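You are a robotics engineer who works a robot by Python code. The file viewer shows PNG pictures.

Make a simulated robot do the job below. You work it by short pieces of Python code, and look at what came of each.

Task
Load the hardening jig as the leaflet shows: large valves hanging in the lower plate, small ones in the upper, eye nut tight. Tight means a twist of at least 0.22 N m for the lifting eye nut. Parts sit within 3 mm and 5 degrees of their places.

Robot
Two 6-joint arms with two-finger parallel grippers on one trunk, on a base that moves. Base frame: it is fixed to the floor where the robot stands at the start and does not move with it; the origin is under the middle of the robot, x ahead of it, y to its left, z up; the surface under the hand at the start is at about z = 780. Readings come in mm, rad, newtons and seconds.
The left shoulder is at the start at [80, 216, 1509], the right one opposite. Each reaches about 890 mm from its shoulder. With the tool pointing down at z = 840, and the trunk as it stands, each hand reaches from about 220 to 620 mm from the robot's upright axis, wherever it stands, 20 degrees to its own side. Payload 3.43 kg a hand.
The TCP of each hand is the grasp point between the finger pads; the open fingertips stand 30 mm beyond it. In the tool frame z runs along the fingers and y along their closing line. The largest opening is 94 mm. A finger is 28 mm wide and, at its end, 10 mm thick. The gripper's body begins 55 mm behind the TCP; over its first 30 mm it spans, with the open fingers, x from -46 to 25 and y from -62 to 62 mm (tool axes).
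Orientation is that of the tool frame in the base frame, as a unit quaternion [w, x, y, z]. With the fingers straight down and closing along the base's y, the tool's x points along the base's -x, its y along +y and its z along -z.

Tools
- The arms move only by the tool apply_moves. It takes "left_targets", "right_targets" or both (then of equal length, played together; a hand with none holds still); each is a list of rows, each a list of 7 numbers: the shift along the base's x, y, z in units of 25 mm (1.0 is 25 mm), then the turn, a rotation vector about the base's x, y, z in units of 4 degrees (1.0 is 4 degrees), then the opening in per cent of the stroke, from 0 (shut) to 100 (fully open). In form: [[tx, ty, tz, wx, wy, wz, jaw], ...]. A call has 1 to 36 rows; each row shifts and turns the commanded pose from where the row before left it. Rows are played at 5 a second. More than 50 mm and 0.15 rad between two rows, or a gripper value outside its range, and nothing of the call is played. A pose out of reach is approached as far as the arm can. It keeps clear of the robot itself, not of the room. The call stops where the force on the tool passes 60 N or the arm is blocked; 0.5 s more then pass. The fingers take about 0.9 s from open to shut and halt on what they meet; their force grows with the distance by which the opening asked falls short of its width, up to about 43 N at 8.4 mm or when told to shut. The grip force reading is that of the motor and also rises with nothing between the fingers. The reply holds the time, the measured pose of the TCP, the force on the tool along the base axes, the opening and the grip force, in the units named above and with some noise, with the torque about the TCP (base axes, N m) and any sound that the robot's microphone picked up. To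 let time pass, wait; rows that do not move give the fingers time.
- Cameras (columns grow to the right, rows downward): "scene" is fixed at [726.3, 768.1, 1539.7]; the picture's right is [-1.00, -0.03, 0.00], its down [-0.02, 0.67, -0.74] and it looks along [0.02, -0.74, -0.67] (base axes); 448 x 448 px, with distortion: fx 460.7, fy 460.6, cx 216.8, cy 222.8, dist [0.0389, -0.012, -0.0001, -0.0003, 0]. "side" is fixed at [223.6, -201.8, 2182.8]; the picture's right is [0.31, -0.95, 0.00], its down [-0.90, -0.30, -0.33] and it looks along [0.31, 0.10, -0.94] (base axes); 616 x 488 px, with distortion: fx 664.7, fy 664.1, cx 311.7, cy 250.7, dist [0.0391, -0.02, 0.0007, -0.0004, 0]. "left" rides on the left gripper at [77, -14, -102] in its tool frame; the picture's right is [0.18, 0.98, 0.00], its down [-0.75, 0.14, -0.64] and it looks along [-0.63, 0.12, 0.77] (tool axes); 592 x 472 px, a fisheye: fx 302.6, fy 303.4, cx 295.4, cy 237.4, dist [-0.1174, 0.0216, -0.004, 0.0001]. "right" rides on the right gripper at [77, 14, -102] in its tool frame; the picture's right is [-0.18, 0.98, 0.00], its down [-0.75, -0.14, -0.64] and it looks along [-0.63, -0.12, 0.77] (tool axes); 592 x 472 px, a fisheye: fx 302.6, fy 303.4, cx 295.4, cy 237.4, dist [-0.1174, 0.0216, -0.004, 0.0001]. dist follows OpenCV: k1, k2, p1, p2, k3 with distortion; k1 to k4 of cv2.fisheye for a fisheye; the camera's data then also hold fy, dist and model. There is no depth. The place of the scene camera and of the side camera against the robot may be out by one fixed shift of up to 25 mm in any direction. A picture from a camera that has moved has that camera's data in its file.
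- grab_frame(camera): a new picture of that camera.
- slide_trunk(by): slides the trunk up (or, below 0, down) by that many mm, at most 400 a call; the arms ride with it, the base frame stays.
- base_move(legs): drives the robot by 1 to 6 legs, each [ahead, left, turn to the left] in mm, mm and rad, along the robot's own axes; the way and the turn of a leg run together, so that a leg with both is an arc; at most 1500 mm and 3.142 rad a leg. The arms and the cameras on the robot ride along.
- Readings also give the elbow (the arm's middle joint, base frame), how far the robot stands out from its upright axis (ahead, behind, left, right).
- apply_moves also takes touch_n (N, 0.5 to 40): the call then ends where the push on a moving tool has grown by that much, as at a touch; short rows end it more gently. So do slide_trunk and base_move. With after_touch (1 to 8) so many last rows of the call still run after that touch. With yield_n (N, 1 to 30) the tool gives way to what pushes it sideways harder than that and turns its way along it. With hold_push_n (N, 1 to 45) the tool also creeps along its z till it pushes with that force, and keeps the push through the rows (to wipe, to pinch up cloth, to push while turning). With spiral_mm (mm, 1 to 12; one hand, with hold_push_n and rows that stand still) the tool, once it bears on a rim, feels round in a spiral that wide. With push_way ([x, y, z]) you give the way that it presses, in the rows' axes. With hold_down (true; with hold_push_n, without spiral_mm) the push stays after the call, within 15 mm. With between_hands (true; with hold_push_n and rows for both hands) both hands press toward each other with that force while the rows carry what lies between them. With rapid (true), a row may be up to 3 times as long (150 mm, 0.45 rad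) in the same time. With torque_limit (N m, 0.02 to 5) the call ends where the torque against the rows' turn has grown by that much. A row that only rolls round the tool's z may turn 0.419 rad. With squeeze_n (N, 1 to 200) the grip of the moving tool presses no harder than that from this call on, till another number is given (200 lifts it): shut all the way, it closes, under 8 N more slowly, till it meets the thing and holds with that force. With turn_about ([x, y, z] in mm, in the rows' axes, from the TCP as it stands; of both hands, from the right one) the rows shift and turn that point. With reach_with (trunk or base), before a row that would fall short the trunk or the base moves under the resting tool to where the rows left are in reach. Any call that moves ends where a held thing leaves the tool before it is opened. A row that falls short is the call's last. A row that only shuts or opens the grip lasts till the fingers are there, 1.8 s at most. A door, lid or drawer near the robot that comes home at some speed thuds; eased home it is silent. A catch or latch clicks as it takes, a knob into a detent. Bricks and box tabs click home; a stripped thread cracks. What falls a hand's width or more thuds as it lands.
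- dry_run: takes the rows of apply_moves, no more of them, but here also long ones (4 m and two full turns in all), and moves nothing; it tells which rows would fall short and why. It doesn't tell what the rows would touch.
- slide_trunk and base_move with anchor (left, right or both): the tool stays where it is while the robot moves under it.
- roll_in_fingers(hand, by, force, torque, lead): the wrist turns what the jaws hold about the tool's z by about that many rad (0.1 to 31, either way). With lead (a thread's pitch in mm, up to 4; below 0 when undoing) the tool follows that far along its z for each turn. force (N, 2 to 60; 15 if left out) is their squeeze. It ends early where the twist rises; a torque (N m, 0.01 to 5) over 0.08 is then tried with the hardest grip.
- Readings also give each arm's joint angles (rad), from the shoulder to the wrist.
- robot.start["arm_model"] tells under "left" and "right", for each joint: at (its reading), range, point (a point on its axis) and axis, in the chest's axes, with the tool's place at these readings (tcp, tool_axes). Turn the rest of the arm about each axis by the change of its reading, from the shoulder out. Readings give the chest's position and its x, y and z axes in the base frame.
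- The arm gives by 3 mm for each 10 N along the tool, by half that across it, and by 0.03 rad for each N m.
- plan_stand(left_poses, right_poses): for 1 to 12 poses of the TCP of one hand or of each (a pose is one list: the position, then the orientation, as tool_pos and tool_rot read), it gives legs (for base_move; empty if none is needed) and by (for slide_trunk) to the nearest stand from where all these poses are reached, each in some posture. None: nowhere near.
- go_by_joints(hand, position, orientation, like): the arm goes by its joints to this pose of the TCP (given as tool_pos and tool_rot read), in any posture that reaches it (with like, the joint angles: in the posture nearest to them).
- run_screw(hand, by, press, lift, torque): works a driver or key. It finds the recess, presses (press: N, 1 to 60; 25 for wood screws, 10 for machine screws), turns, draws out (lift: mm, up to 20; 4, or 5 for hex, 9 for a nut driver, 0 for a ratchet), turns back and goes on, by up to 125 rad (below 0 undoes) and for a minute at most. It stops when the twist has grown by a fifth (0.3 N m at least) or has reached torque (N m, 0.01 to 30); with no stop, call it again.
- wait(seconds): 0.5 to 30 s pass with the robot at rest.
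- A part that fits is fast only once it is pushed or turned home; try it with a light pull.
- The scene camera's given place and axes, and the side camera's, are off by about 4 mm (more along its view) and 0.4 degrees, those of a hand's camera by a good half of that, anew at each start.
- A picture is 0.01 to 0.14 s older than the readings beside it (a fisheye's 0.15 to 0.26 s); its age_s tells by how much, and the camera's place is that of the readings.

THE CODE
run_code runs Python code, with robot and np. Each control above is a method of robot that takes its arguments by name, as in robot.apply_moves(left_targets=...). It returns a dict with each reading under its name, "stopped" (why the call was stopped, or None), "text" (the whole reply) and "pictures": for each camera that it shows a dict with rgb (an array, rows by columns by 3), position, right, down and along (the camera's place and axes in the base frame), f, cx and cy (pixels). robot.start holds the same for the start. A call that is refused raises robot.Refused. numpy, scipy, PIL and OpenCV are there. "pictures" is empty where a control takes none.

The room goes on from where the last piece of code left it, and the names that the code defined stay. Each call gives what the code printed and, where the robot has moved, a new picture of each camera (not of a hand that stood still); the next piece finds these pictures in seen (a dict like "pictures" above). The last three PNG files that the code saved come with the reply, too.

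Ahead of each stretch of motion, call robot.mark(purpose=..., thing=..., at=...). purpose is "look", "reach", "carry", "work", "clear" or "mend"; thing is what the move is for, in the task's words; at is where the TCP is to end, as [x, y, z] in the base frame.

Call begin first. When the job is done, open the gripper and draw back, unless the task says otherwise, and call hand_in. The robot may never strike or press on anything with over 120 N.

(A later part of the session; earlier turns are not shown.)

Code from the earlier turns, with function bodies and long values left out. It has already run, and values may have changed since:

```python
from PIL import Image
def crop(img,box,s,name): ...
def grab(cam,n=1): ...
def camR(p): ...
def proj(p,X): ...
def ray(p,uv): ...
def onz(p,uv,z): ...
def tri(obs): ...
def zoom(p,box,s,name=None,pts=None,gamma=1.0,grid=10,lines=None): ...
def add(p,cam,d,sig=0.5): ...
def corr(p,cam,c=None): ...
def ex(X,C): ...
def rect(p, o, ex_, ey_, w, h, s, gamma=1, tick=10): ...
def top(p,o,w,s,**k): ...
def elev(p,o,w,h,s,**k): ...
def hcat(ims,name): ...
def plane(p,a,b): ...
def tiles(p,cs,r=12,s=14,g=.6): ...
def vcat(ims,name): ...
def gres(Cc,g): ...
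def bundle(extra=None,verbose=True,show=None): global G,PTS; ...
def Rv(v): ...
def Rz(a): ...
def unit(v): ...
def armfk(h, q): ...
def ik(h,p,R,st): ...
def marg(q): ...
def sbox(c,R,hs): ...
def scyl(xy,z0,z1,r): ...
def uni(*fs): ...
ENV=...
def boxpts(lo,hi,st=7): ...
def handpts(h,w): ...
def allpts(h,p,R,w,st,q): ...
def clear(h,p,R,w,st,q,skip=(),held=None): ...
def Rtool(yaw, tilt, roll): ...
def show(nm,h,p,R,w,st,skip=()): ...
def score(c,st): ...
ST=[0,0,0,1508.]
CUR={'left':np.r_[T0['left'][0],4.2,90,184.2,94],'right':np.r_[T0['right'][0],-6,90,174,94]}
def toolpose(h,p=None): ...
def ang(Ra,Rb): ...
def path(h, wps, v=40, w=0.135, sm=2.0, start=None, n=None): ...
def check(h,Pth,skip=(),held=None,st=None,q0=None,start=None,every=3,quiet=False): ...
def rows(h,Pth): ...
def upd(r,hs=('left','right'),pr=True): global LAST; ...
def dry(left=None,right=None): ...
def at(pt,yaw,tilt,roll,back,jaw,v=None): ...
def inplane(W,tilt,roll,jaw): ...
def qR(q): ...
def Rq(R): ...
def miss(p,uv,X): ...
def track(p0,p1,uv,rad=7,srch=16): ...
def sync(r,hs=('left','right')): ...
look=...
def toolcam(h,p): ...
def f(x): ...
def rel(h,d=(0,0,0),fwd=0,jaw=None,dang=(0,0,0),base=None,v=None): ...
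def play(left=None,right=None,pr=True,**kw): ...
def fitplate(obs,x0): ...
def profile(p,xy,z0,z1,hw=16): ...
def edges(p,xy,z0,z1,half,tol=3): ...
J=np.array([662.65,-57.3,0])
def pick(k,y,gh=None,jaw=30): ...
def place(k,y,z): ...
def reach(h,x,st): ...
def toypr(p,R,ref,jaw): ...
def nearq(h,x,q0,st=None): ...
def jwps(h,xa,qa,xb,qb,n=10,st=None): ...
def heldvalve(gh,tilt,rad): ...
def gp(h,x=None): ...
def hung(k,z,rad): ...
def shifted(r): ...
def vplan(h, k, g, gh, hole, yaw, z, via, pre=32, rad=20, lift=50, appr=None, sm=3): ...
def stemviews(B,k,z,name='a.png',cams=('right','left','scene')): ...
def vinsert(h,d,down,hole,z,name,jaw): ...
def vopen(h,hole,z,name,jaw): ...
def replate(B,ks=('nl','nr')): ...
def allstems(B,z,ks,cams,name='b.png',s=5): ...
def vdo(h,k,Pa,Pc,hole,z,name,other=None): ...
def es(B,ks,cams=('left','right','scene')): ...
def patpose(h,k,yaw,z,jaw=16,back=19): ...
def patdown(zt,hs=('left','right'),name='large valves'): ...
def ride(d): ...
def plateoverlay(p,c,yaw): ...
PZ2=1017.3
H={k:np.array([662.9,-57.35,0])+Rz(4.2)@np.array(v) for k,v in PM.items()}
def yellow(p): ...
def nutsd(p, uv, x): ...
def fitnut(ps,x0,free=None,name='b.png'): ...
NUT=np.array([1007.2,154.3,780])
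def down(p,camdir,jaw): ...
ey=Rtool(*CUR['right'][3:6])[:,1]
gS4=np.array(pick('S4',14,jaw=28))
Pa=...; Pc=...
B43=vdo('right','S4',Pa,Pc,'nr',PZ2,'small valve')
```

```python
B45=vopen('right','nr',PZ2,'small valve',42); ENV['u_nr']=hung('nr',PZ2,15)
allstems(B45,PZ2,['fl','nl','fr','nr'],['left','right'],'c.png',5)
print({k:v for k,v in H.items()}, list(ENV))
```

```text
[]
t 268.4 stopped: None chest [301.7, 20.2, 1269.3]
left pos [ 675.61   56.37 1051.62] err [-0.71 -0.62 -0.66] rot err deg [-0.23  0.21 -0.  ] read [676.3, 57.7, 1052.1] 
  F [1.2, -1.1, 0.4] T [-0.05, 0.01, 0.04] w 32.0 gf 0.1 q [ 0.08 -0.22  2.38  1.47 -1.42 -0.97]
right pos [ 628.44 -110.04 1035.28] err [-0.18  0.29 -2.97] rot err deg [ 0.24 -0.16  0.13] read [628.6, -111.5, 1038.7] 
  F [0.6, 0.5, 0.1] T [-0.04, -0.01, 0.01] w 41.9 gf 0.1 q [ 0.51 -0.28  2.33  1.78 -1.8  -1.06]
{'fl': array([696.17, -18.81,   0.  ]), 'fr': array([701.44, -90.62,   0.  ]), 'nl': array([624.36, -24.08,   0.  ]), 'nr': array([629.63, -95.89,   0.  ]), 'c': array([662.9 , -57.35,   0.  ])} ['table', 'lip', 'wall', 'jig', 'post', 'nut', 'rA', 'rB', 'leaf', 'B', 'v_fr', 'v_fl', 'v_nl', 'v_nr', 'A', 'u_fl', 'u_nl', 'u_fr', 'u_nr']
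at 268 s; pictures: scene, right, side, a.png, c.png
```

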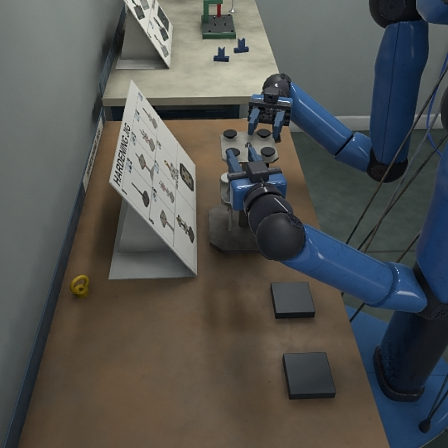

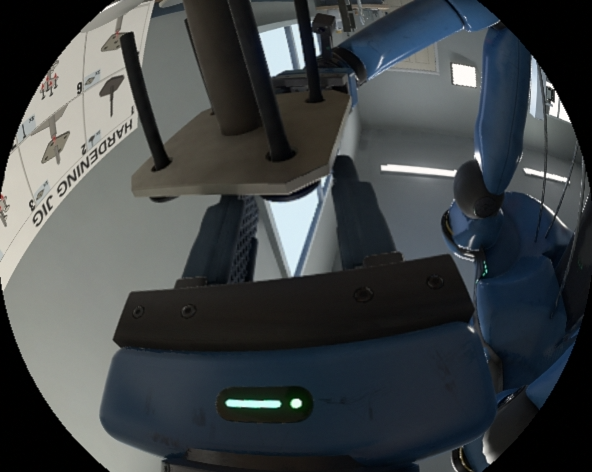

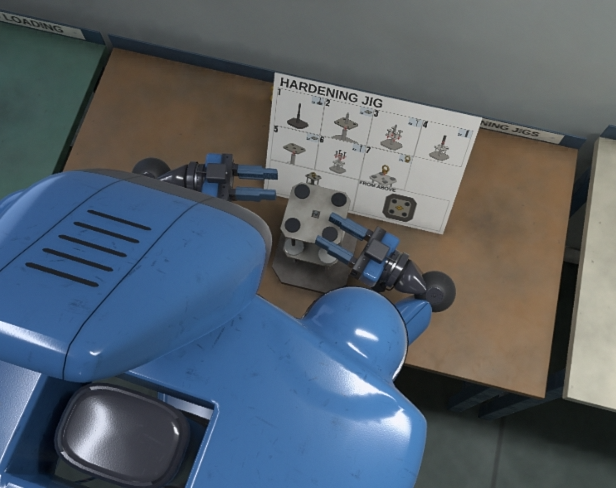

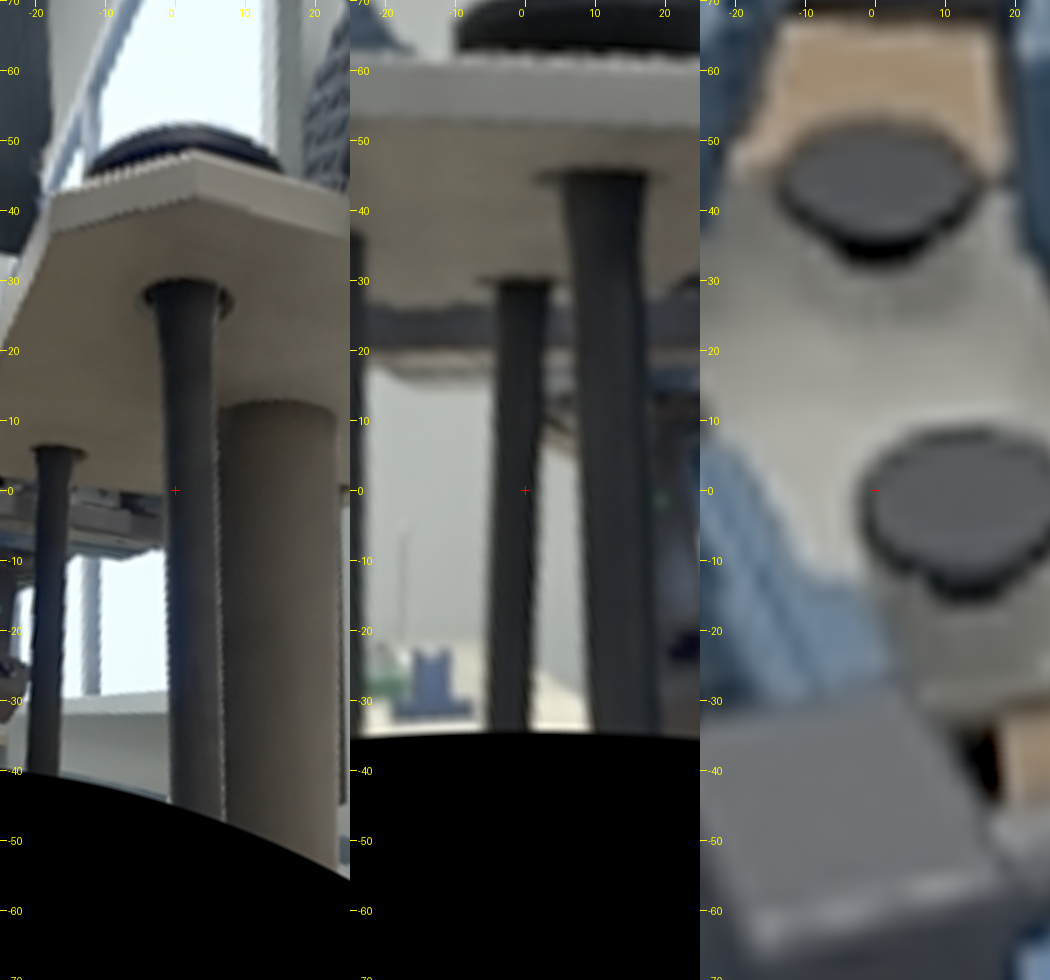

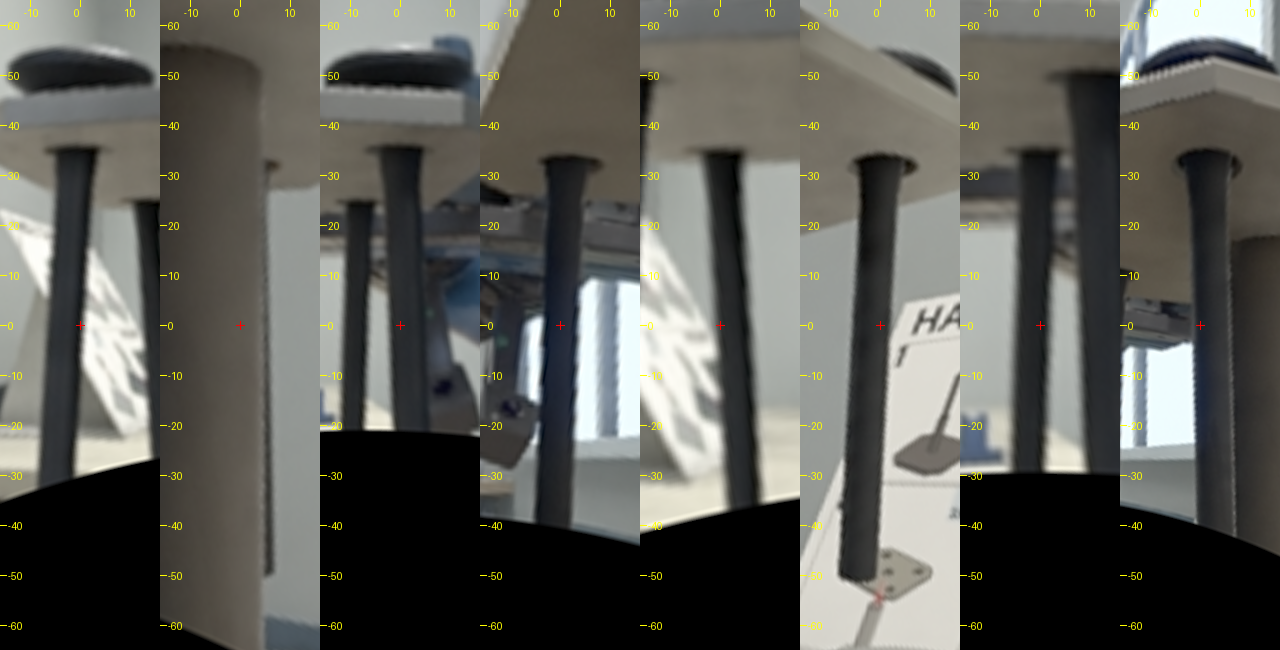

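```python
pl=patpose('left','fl',-70,1050,13,16); pr_=patpose('right','nr',78,1050,13,16)
print(pl,pr_)
PL=path('left',[pl],v=14,n=7)
up=rel('right',(0,0,10),dang=(0,2,0))
PR=path('right',[np.r_[up,4],np.r_[pr_,1.2]],sm=1.5)
check('left',PL); check('right',PR,every=1); print(dry(PL,PR) if len(PL)==len(PR) else (len(PL),len(PR)))
check('left',path('left',[rel('left',(0,0,-9),base=pl)],start=pl),start=pl,quiet=True)
check('right',path('right',[rel('right',(0,0,-9),base=pr_)],start=pr_),start=pr_,quiet=True)
```

```text
[ 690.69   -3.78 1050.    -70.      0.    180.     13.  ] [ 626.31 -111.54 1050.     78.      0.   -180.     13.  ]
0 [ 677   54 1052  -75    0  180   29] [ 0.07 -0.22  2.38  1.46 -1.4  -0.98]
3 [ 685   20 1051  -72    0  180   20] [-0.08 -0.23  2.38  1.34 -1.24 -0.95]
6 [ 691   -4 1050  -70    0  180   13] [-0.19 -0.22  2.37  1.25 -1.12 -0.92]
left 7 rows; joint margin 0.19 max dq 0.06 closest [(8, 'u_fl', 'fing', 5), (18, 'A', 'fing', 4), (28, 'post', 'fing', 6), (34, 'u_nl', 'fing', 5), (41, 'u_fr', 'fing', 6)]
0 [ 629 -110 1040   78   -4 -180   42] [ 0.51 -0.28  2.33  1.77 -1.81 -1.05]
1 [ 629 -110 1043   78   -3 -180   42] [ 0.51 -0.27  2.35  1.77 -1.81 -1.03]
2 [ 629 -110 1047   78   -2 -180   41] [ 0.51 -0.26  2.36  1.76 -1.81 -1.01]
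3 [ 628 -111 1049   78   -2 -180   36] [ 0.51 -0.26  2.37  1.76 -1.82 -1.  ]
4 [ 627 -111 1049   78   -1 -180   26] [ 0.52 -0.25  2.38  1.75 -1.82 -0.99]
5 [ 627 -111 1050   78    0 -180   17] [ 0.52 -0.25  2.39  1.75 -1.83 -0.98]
6 [ 626 -112 1050   78    0 -180   13] [ 0.52 -0.25  2.39  1.74 -1.83 -0.98]
right 7 rows; joint margin 0.17 max dq 0.02 closest [(4, 'u_nr', 'fing', 0), (6, 'A', 'fing', 0), (21, 'u_fr', 'fing', 0), (23, 'post', 'fing', 0), (38, 'u_nl', 'fing', 0)]
every row is in reach
None
left 3 rows; joint margin 0.2 max dq 0.3 closest [(-1, 'u_fl', 'fing', 2), (9, 'A', 'fing', 2), (24, 'post', 'fing', 2), (34, 'u_nl', 'fing', 0), (40, 'u_fr', 'fing', 1)]
right 3 rows; joint margin 0.17 max dq 0.07 closest [(-1, 'u_nr', 'fing', 2), (9, 'A', 'fing', 2), (25, 'post', 'fing', 2), (38, 'u_fr', 'fing', 0), (40, 'u_nl', 'fing', 1)]
at 268 s; pictures: scene, side
```

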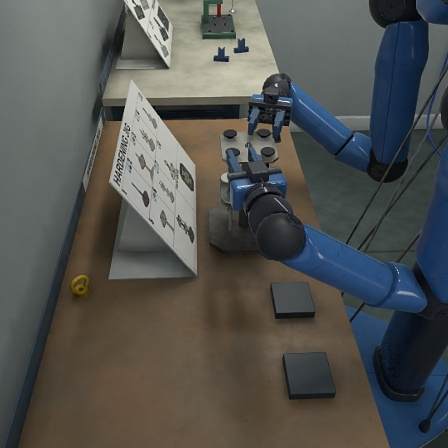

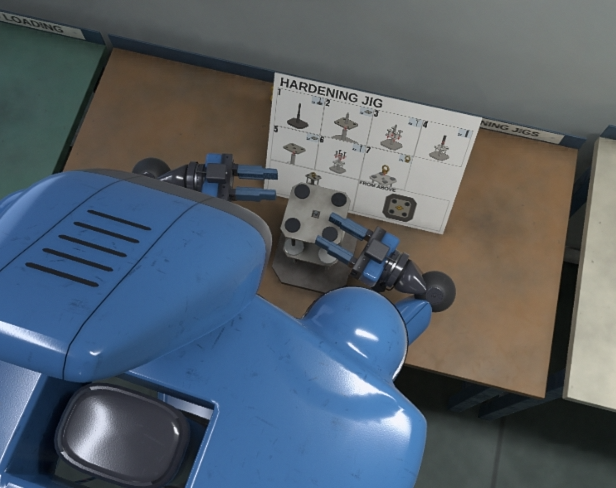

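```python
robot.mark(purpose='reach',thing='small valves',at=pl[:3].tolist())
r=play(left=PL,right=PR,pr=False)
B46=look()
hcat([zoom(B46['side'],*proj(B46['side'],J[:2].tolist()+[1030])[0],60,8) if False else Image.fromarray(B46['side']['rgb'].astype(np.uint8)).crop((255,155,375,275)).resize((720,720),Image.BICUBIC),
      elev(B46['left'],H['fl']+[0,0,1030],60,72,10,gamma=.7)],'b.png')
```

```text
t 270.6 stopped: None chest [301.6, 20.2, 1269.3]
left pos [ 690.28   -3.89 1048.52] err [-0.41 -0.11 -1.48] rot err deg [-0.39  0.22  0.03] read [690.1, -4.3, 1050.0] 
  F [-0.3, 0.5, -0.3] T [-0.02, 0.0, -0.02] w 13.3 gf 0.1 q [-0.2  -0.22  2.37  1.25 -1.12 -0.92]
right pos [ 625.95 -109.69 1047.92] err [-0.36  1.85 -2.08] rot err deg [ 0.28 -0.25  0.14] read [624.6, -111.2, 1050.6] 
  F [-1.1, -0.3, 0.0] T [-0.04, -0.01, 0.0] w 12.6 gf 0.1 q [ 0.52 -0.25  2.39  1.75 -1.83 -0.98]
at 271 s; pictures: scene, right, left, side, b.png
```

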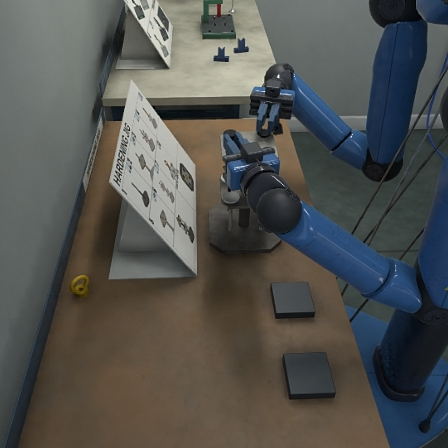

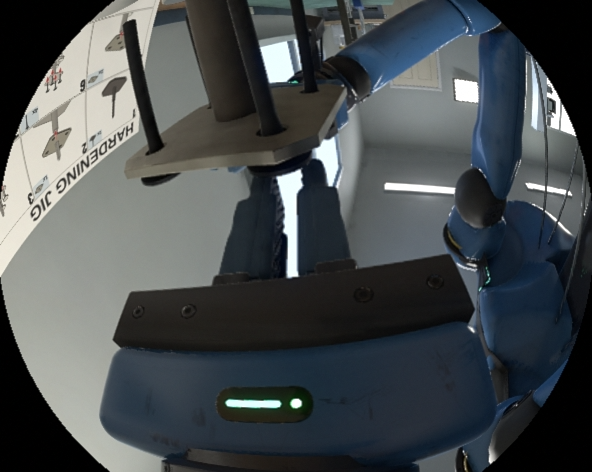

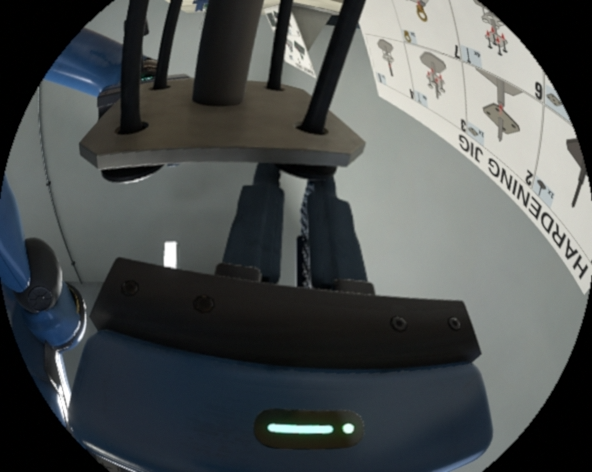

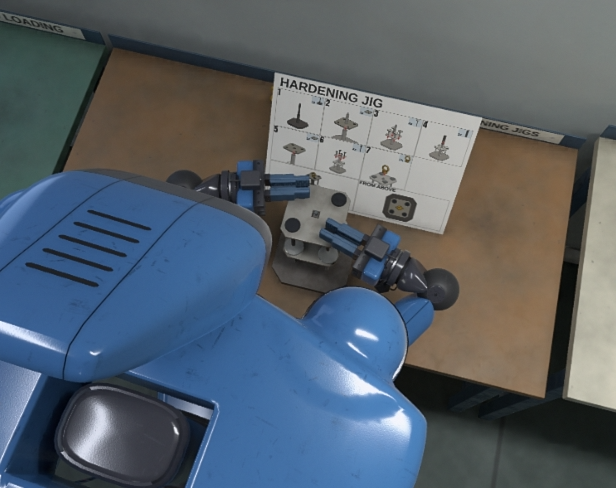

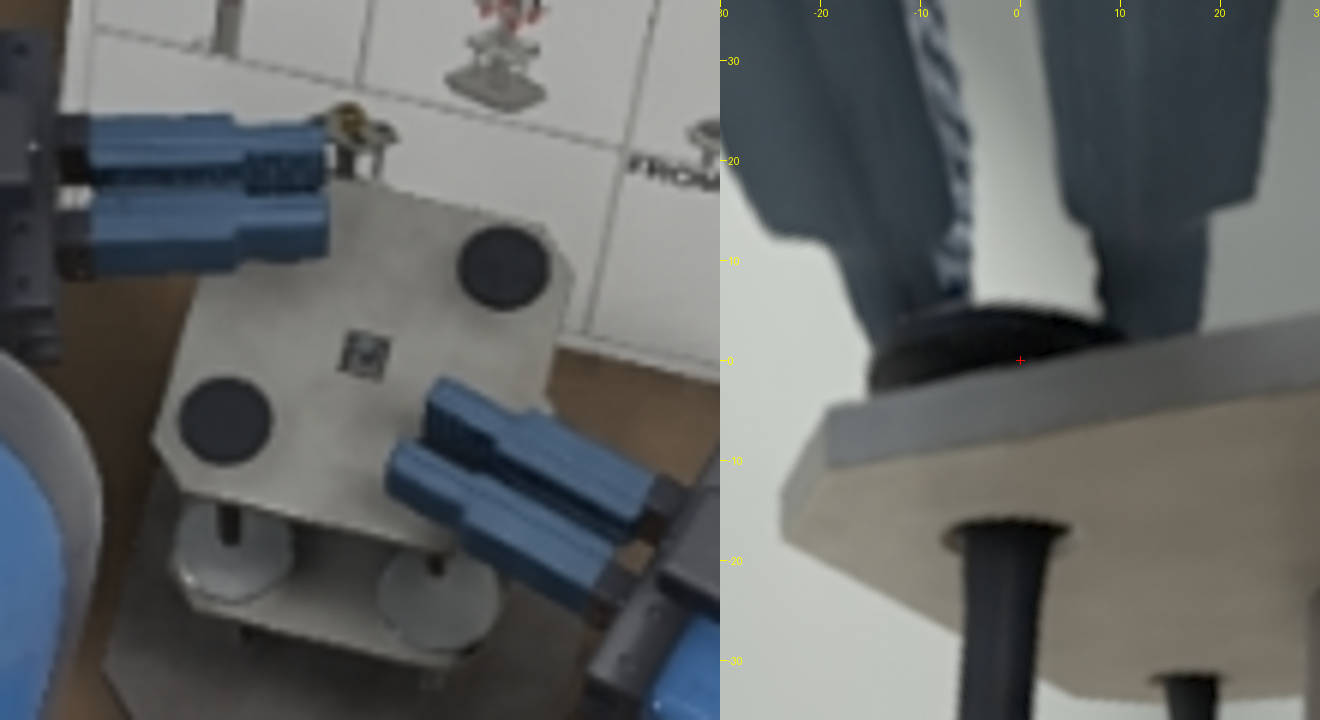

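```python
r=patdown(1041.0,name='small valves'); print(r['stopped'])
B47=look(); allstems(B47,PZ2,['fl','nl','fr','nr'],['left','right'],'c.png',5)
hcat([elev(B47['left'],H['fl']+[0,0,1030],60,72,10,gamma=.7),elev(B47['right'],H['nr']+[0,0,1030],60,72,10,gamma=.7)],'b.png')
```

```text
left 1049.9 1049.2046051624684
right 1050.5 1050.9180254768082
stopped in row 7 (right hand): the force on the tool changed by as much as was asked; the commanded pose now lies on the row's line, as far along as the tool got
t 273.8 stopped: None chest [301.6, 20.2, 1269.3]
left pos [ 690.91   -2.98 1042.79] err [0.21 0.79 0.06] rot err deg [-0.29  0.19  0.07] read [691.7, -4.1, 1042.7] 
  F [1.0, -0.8, 0.3] T [-0.04, -0.03, -0.01] w 13.3 gf 0.3 q [-0.2  -0.23  2.35  1.26 -1.11 -0.94]
right pos [ 626.21 -110.65 1040.63] err [-0.1   0.89 -1.45] rot err deg [ 0.3  -0.2   0.09] read [625.4, -111.7, 1043.6] 
  F [-0.1, 0.5, 1.5] T [0.02, -0.02, -0.02] w 12.6 gf 0.3 q [ 0.52 -0.26  2.38  1.74 -1.83 -1.  ]
at 274 s; pictures: scene, right, left, side, c.png, b.png
```

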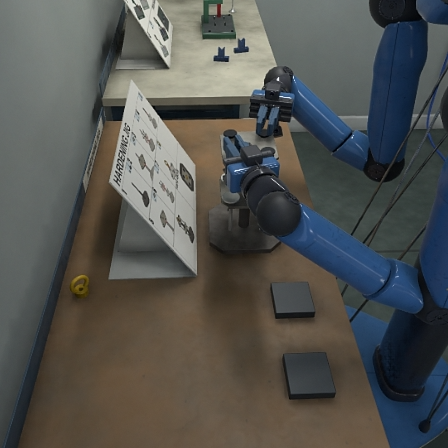

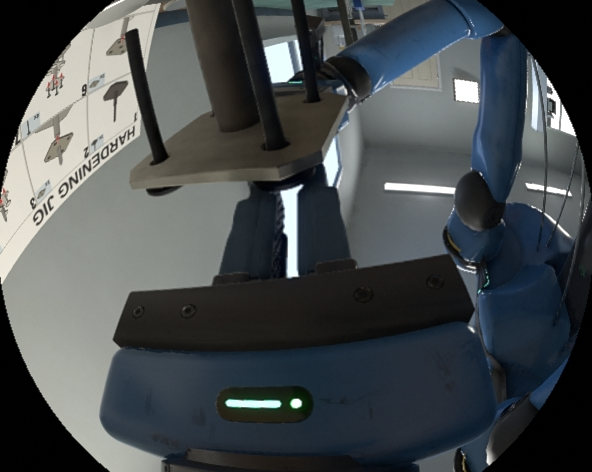

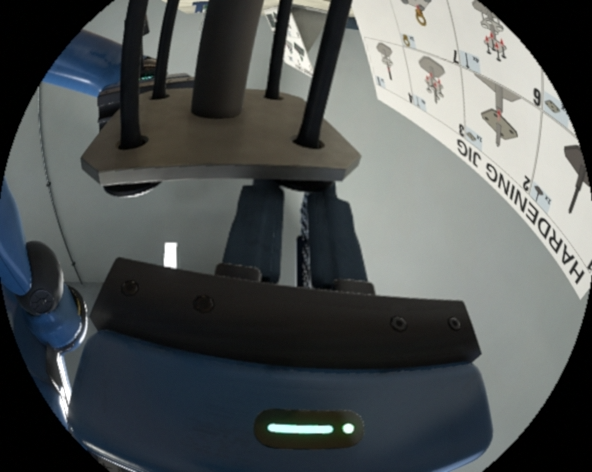

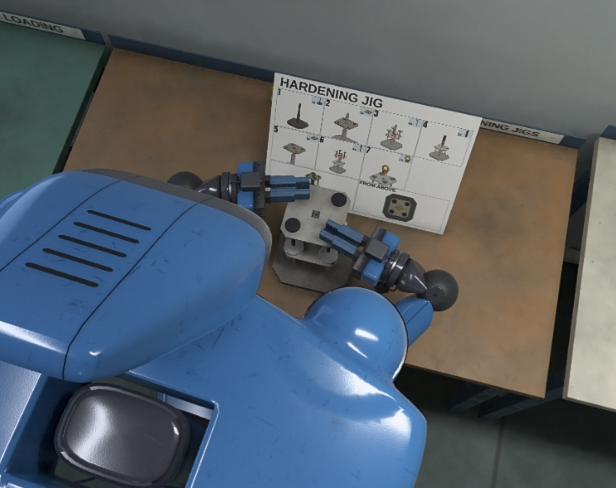

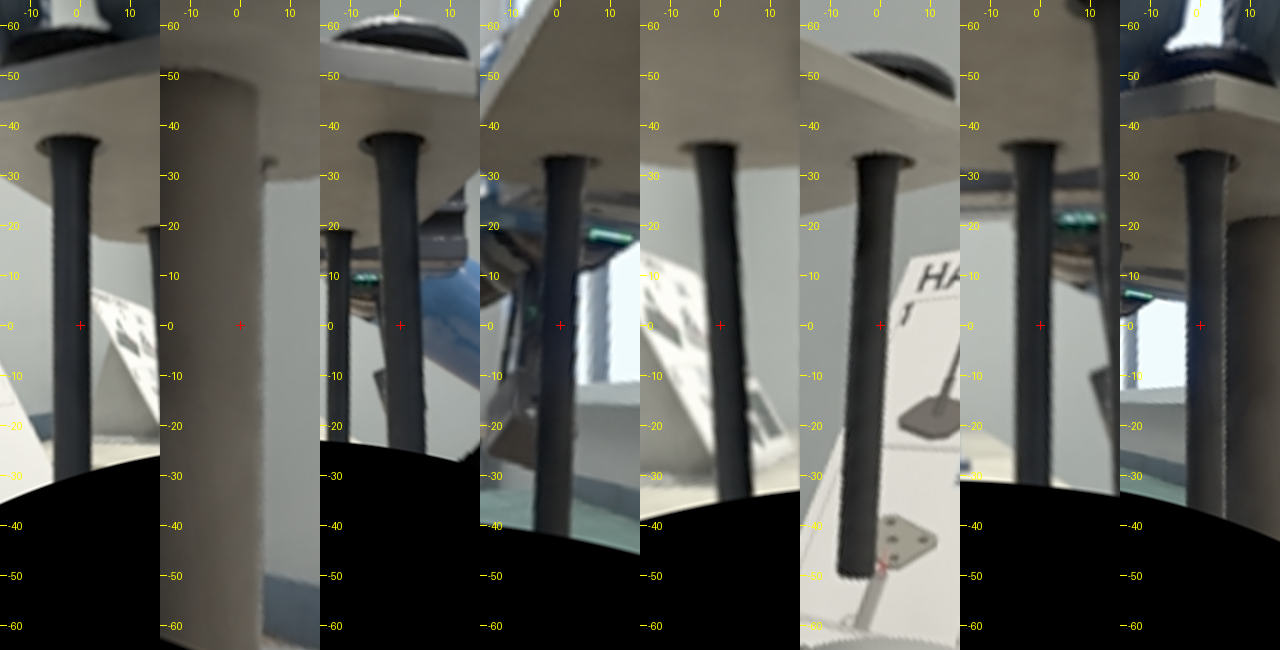

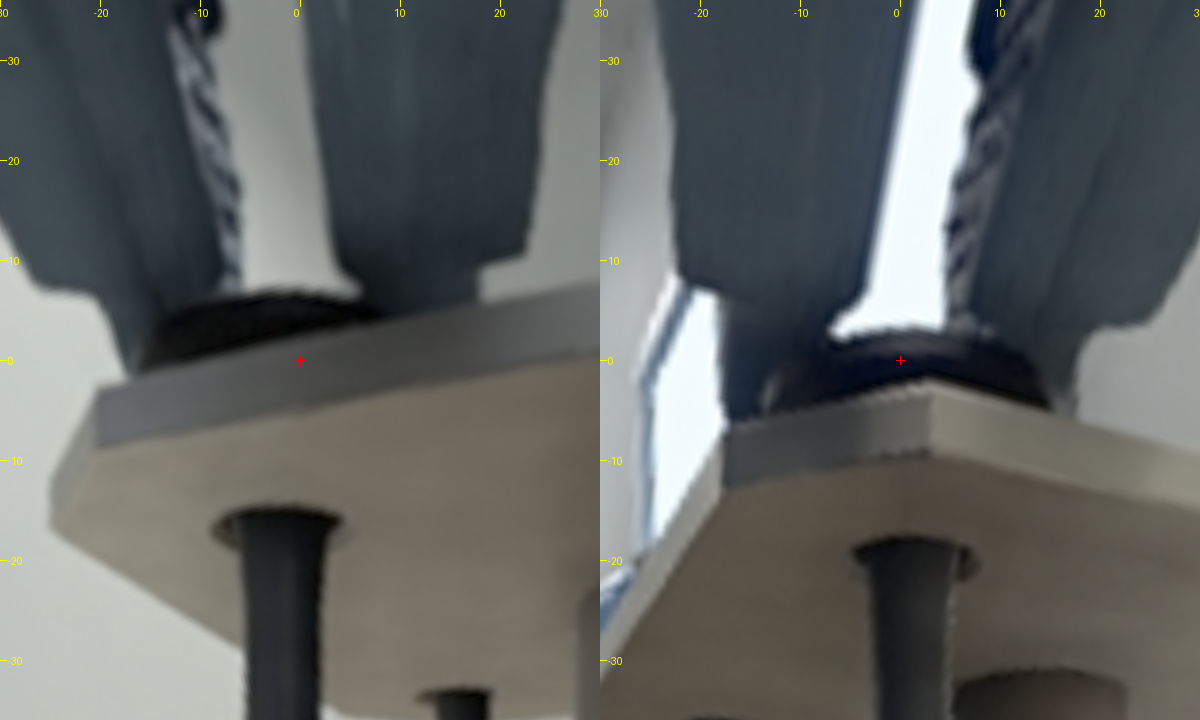

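```python
print(CUR)
for yl in (-80,-85,-88):
    pl=patpose('left','nl',yl,1050,13,16)
    PL=path('left',[rel('left',(0,0,1050.5-CUR['left'][2]),v=3),pl],v=16,sm=1.5,n=9); check('left',PL,quiet=True)
for yr in (66,70,74):
    pr_=patpose('right','fr',yr,1050,13,16)
    PR=path('right',[rel('right',(0,0,1050.5-CUR['right'][2]),v=3),pr_],v=16,sm=1.5,n=9); print(check('right',PR,quiet=True))
```

```text
{'left': array([ 690.69,   -3.78, 1042.74,  -70.  ,    0.  ,  180.  ,   13.  ]), 'right': array([ 626.31, -111.54, 1042.08,   78.  ,    0.  , -180.  ,   13.  ])}
left 9 rows; joint margin 0.12 max dq 0.03 closest [(1, 'u_fl', 'fing', 0), (7, 'u_nl', 'fing', 6), (11, 'A', 'fing', 0), (18, 'post', 'fing', 4), (40, 'u_fr', 'fing', 0)]
left 9 rows; joint margin 0.16 max dq 0.05 closest [(1, 'u_fl', 'fing', 0), (7, 'u_nl', 'fing', 6), (11, 'A', 'fing', 0), (18, 'post', 'fing', 4), (40, 'u_fr', 'fing', 0)]
left 9 rows; joint margin 0.19 max dq 0.06 closest [(1, 'u_fl', 'fing', 0), (7, 'u_nl', 'fing', 6), (11, 'A', 'fing', 0), (18, 'post', 'fing', 4), (40, 'u_fr', 'fing', 0)]
right 9 rows; joint margin 0.17 max dq 0.06 closest [(1, 'u_nr', 'fing', 0), (8, 'u_fr', 'fing', 6), (10, 'A', 'fing', 0), (16, 'post', 'fing', 6), (38, 'u_fl', 'fing', 8)]
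[ 0.4  -0.2   2.35  1.56 -1.55 -0.99]
right 9 rows; joint margin 0.17 max dq 0.05 closest [(1, 'u_nr', 'fing', 0), (8, 'u_fr', 'fing', 6), (10, 'A', 'fing', 0), (17, 'post', 'fing', 6), (39, 'u_fl', 'fing', 8)]
[ 0.4  -0.16  2.31  1.6  -1.61 -0.99]
right 9 rows; joint margin 0.17 max dq 0.04 closest [(1, 'u_nr', 'fing', 0), (8, 'u_fr', 'fing', 6), (10, 'A', 'fing', 0), (17, 'post', 'fing', 6), (40, 'u_fl', 'fing', 8)]
[ 0.39 -0.11  2.27  1.63 -1.67 -0.98]
at 274 s; pictures: none, as the robot has not moved
```

```python
pl=patpose('left','nl',-85,1050,13,16); pr_=patpose('right','fr',72,1050,13,16)
PL=path('left',[rel('left',(0,0,1050.5-CUR['left'][2]),v=3),pl],v=16,sm=1.5,n=9)
PR=path('right',[rel('right',(0,0,1050.5-CUR['right'][2]),v=3),pr_],v=16,sm=1.5,n=9)
robot.mark(purpose='reach',thing='small valves',at=pl[:3].tolist())
r=play(left=PL,right=PR,pr=False)
B48=look(); allstems(B48,PZ2,['fl','nl','fr','nr'],['left','right'],'c.png',5)
hcat([elev(B48['left'],H['nl']+[0,0,1030],60,72,10,gamma=.7),elev(B48['right'],H['fr']+[0,0,1030],60,72,10,gamma=.7)],'b.png')
```

```text
t 276.5 stopped: None chest [301.7, 20.2, 1269.3]
left pos [ 622.64   -8.56 1049.01] err [-0.33 -0.42 -0.99] rot err deg [-0.08  0.3  -0.04] read [623.9, -7.8, 1049.8] 
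  F [-0.5, 0.2, 0.0] T [-0.03, -0.01, -0.01] w 13.3 gf 0.0 q [-0.18 -0.27  2.41  1.43 -1.35 -0.98]
right pos [ 695.53 -105.32 1047.89] err [-0.97  0.51 -2.11] rot err deg [ 0.21 -0.2  -0.23] read [695.3, -104.7, 1052.0] 
  F [-0.4, 0.0, 0.2] T [-0.02, -0.01, 0.0] w 12.6 gf 0.1 q [ 0.4  -0.14  2.3   1.62 -1.63 -0.98]
at 276 s; pictures: scene, right, left, side, c.png, b.png
```

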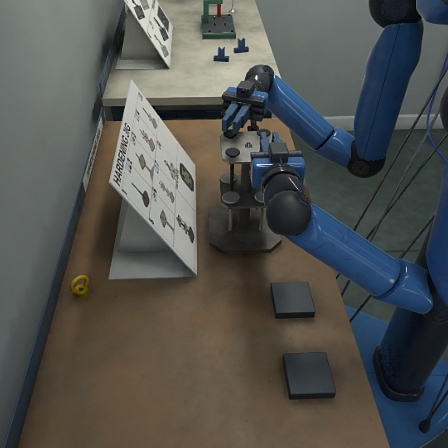

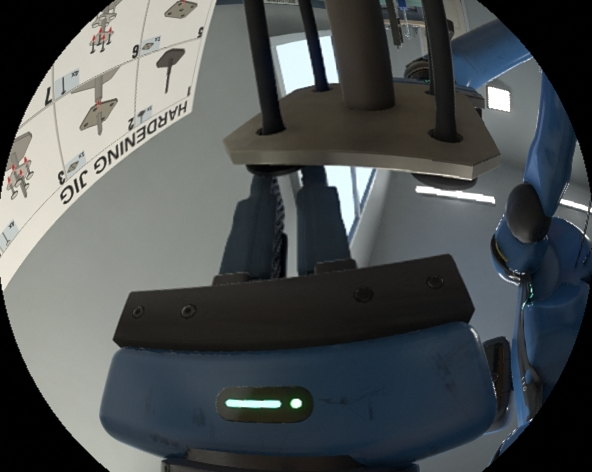

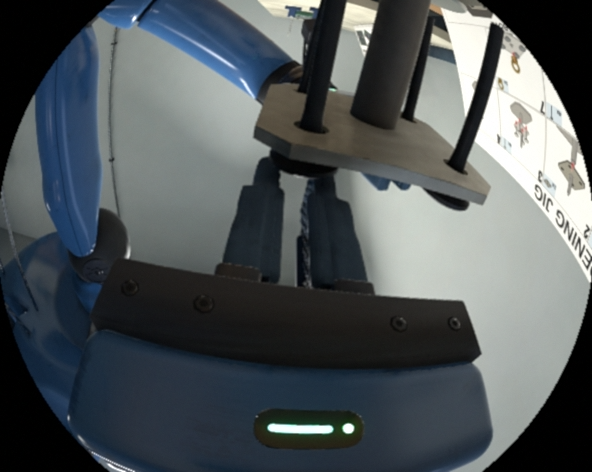

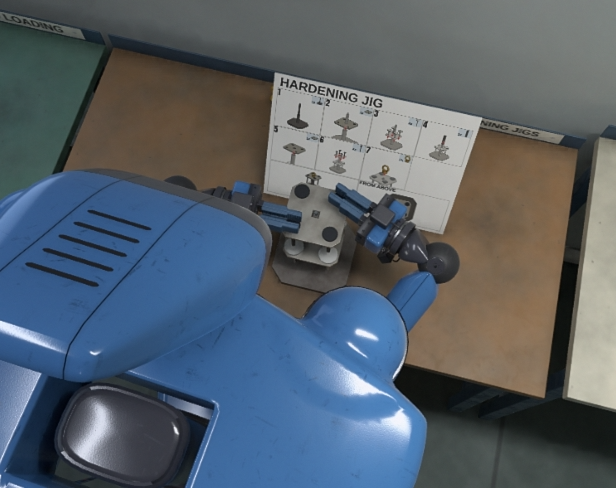

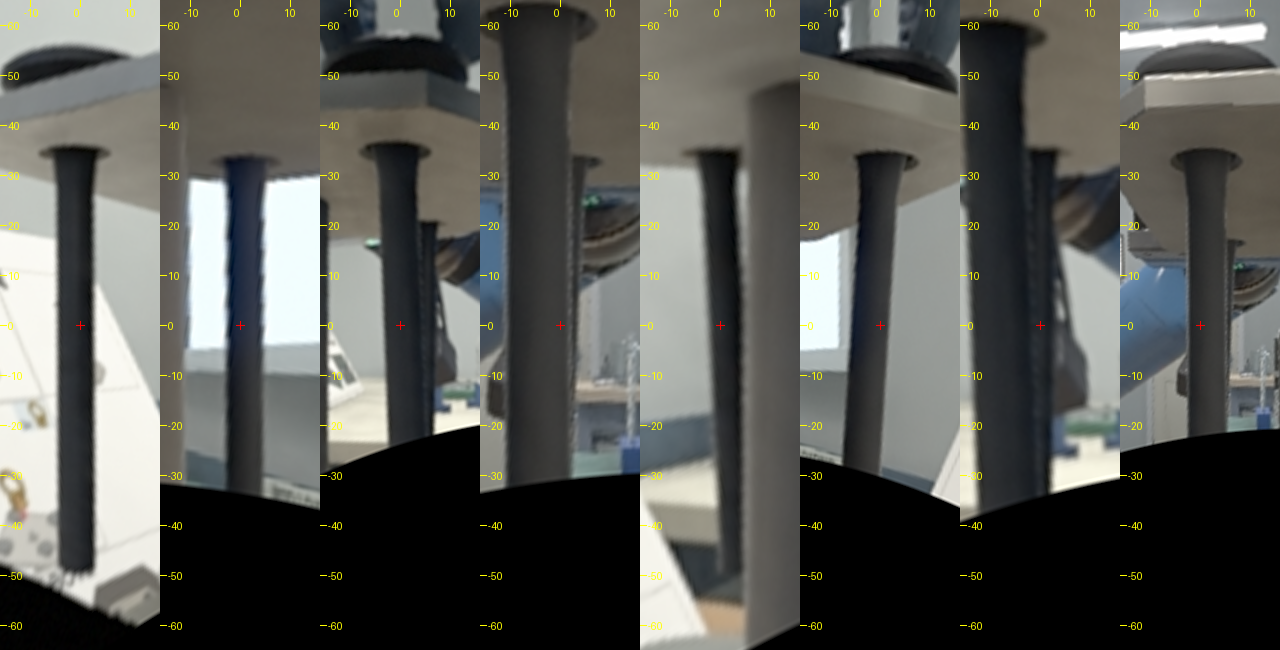

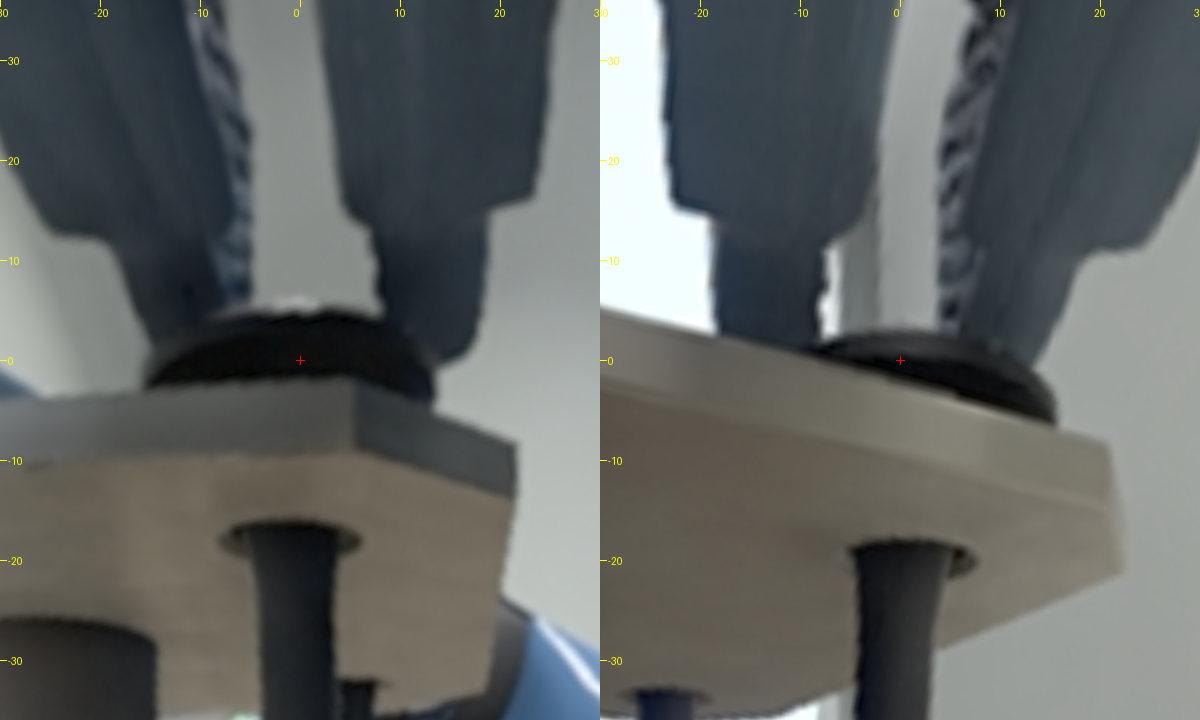

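```python
r=patdown(1041.8,name='small valves'); print(r['stopped'])
B49=look(); allstems(B49,PZ2,['fl','nl','fr','nr'],['left','right'],'c.png',5)
```

```text
left 1049.8 1049.8097119186352
right 1051.9 1050.8841789018652
stopped in row 7 (right hand): the force on the tool changed by as much as was asked; the commanded pose now lies on the row's line, as far along as the tool got
t 279.7 stopped: None chest [301.6, 20.3, 1269.3]
left pos [ 623.57   -7.8  1042.75] err [ 0.61  0.35 -0.53] rot err deg [-0.19  0.41  0.01] read [622.7, -7.3, 1043.9] 
  F [-0.4, 0.0, 1.2] T [-0.03, 0.04, 0.0] w 13.3 gf 0.4 q [-0.18 -0.27  2.39  1.43 -1.35 -1.  ]
right pos [ 694.94 -104.94 1041.02] err [-1.56  0.89 -0.71] rot err deg [ 0.05  0.06 -0.27] read [696.6, -105.2, 1044.0] 
  F [-0.1, 0.3, 0.4] T [0.02, -0.02, 0.01] w 12.6 gf 0.3 q [ 0.4  -0.15  2.28  1.61 -1.64 -1.  ]
at 280 s; pictures: scene, right, left, side, c.png
```

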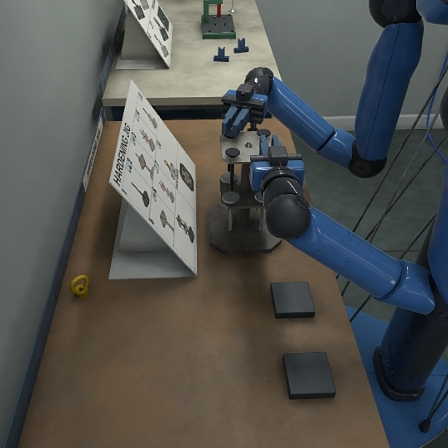

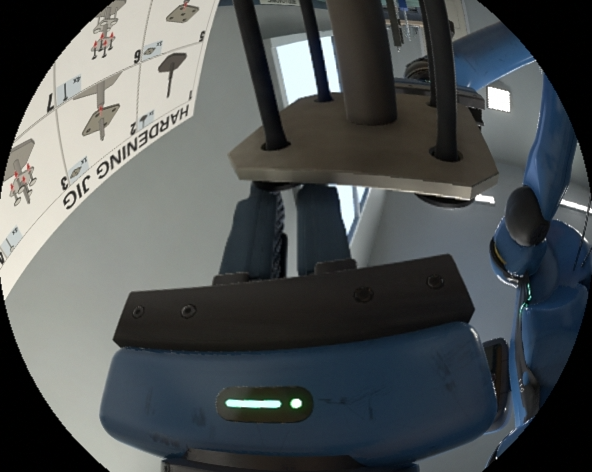

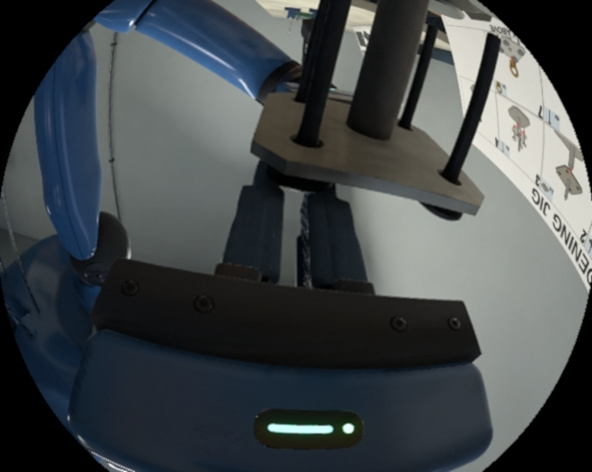

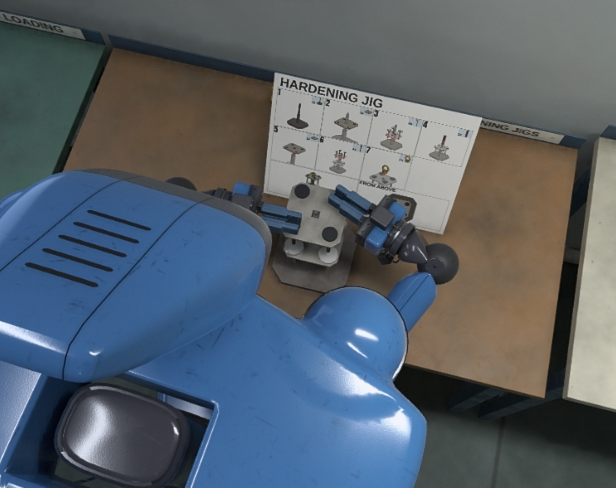

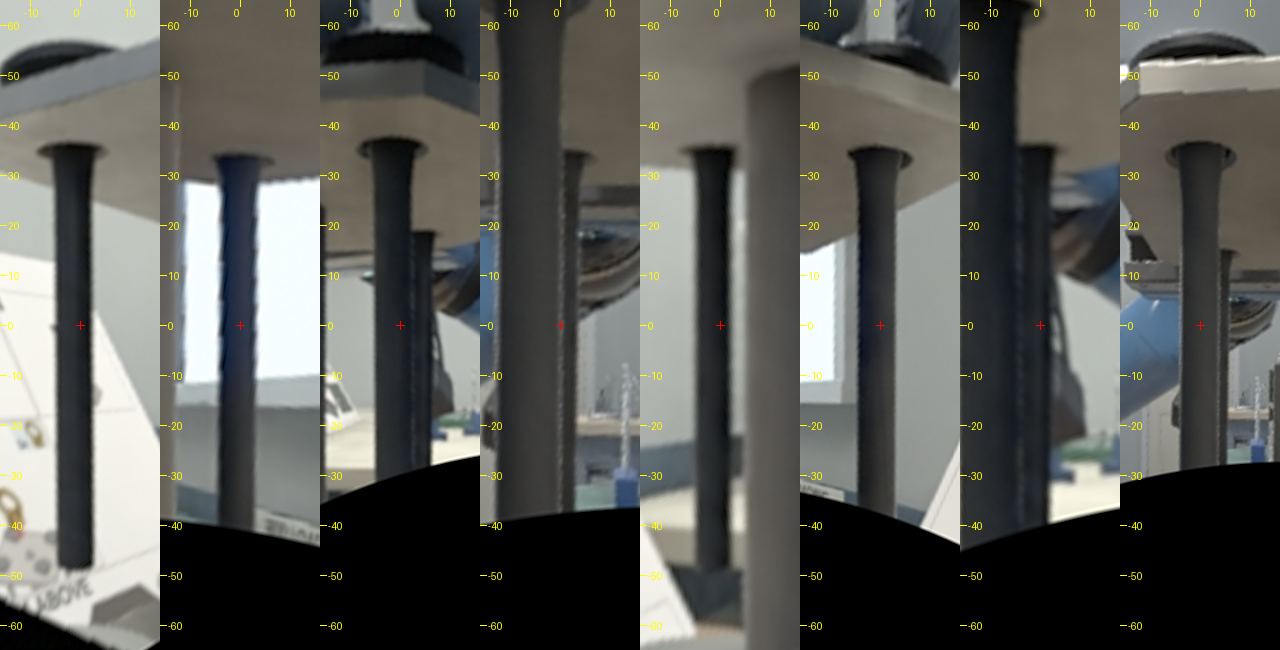

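```python
S=B49
xn=fitnut([S['scene']],[*NUT,44,17.4,4,29.5,13,14.5],free=[0,1,3],name='b.png'); print(xn)
def downt(p,camdir,jaw,lean=0):
    # tool leaning about its x by lean deg, wrist toward camdir+90
    return np.array([*p,camdir-90,90-lean,270,jaw],float)
print(ang(Rtool(*downt(NUT,44,30)[3:6]),Rtool(*down(NUT,44,30)[3:6])))
for dz in (0,40,80,120):
  st=list(ST); st[3]+=dz
  for lean in (0,3,5):
    x=downt(NUT+[0,0,47.5],44,30,lean); qs=ik('left',x[:3],Rtool(*x[3:6]),st)
    if not qs: print(dz,lean,'no'); continue
    q=nearq('left',x,np.array([-0.1,1.0,0.5,0,-1.5,-2.3]),st)
    print(dz,lean,q.round(2),clear('left',x[:3],Rtool(*x[3:6]),30,st,q)[:4],reach('left',x,st))
```

```text
[1005.99  155.49  780.     47.89   17.4     4.     29.5    13.     14.5 ]
3.4290652673237757e-16
0 0 [-0.13  0.95  0.56  0.   -1.51 -2.24] [(3, 'nut', 'fing'), (8, 'leaf', 'fore'), (13, 'lip', 'fing'), (18, 'table', 'fing')] (row 1: joint 5 at its end (1 is at the shoulder); short by 244.0 mm and 0.908 rad; another posture of the arm reaches the last pose; with reach_with the robot looks for a place from which the rows are in reach
0 3 [-0.12  0.89  0.67  0.03 -1.53 -2.26] [(2, 'nut', 'fing'), (13, 'lip', 'fing'), (15, 'leaf', 'fore'), (16, 'table', 'fing')] ok
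0 5 [-0.11  0.86  0.73  0.06 -1.53 -2.26] [(1, 'nut', 'fing'), (14, 'lip', 'fing'), (15, 'table', 'fing'), (20, 'leaf', 'fore')] ok
40 0 no
40 3 [-0.12  0.97  0.39  0.03 -1.32 -2.26] [(2, 'nut', 'fing'), (13, 'lip', 'fing'), (15, 'leaf', 'fore'), (16, 'table', 'fing')] ok
40 5 [-0.11  0.91  0.51  0.06 -1.35 -2.27] [(1, 'nut', 'fing'), (14, 'lip', 'fing'), (15, 'table', 'fing'), (19, 'leaf', 'fore')] ok
80 0 no
80 3 no
80 5 no
120 0 no
120 3 no
120 5 no
at 280 s; pictures: scene, side, b.png
```

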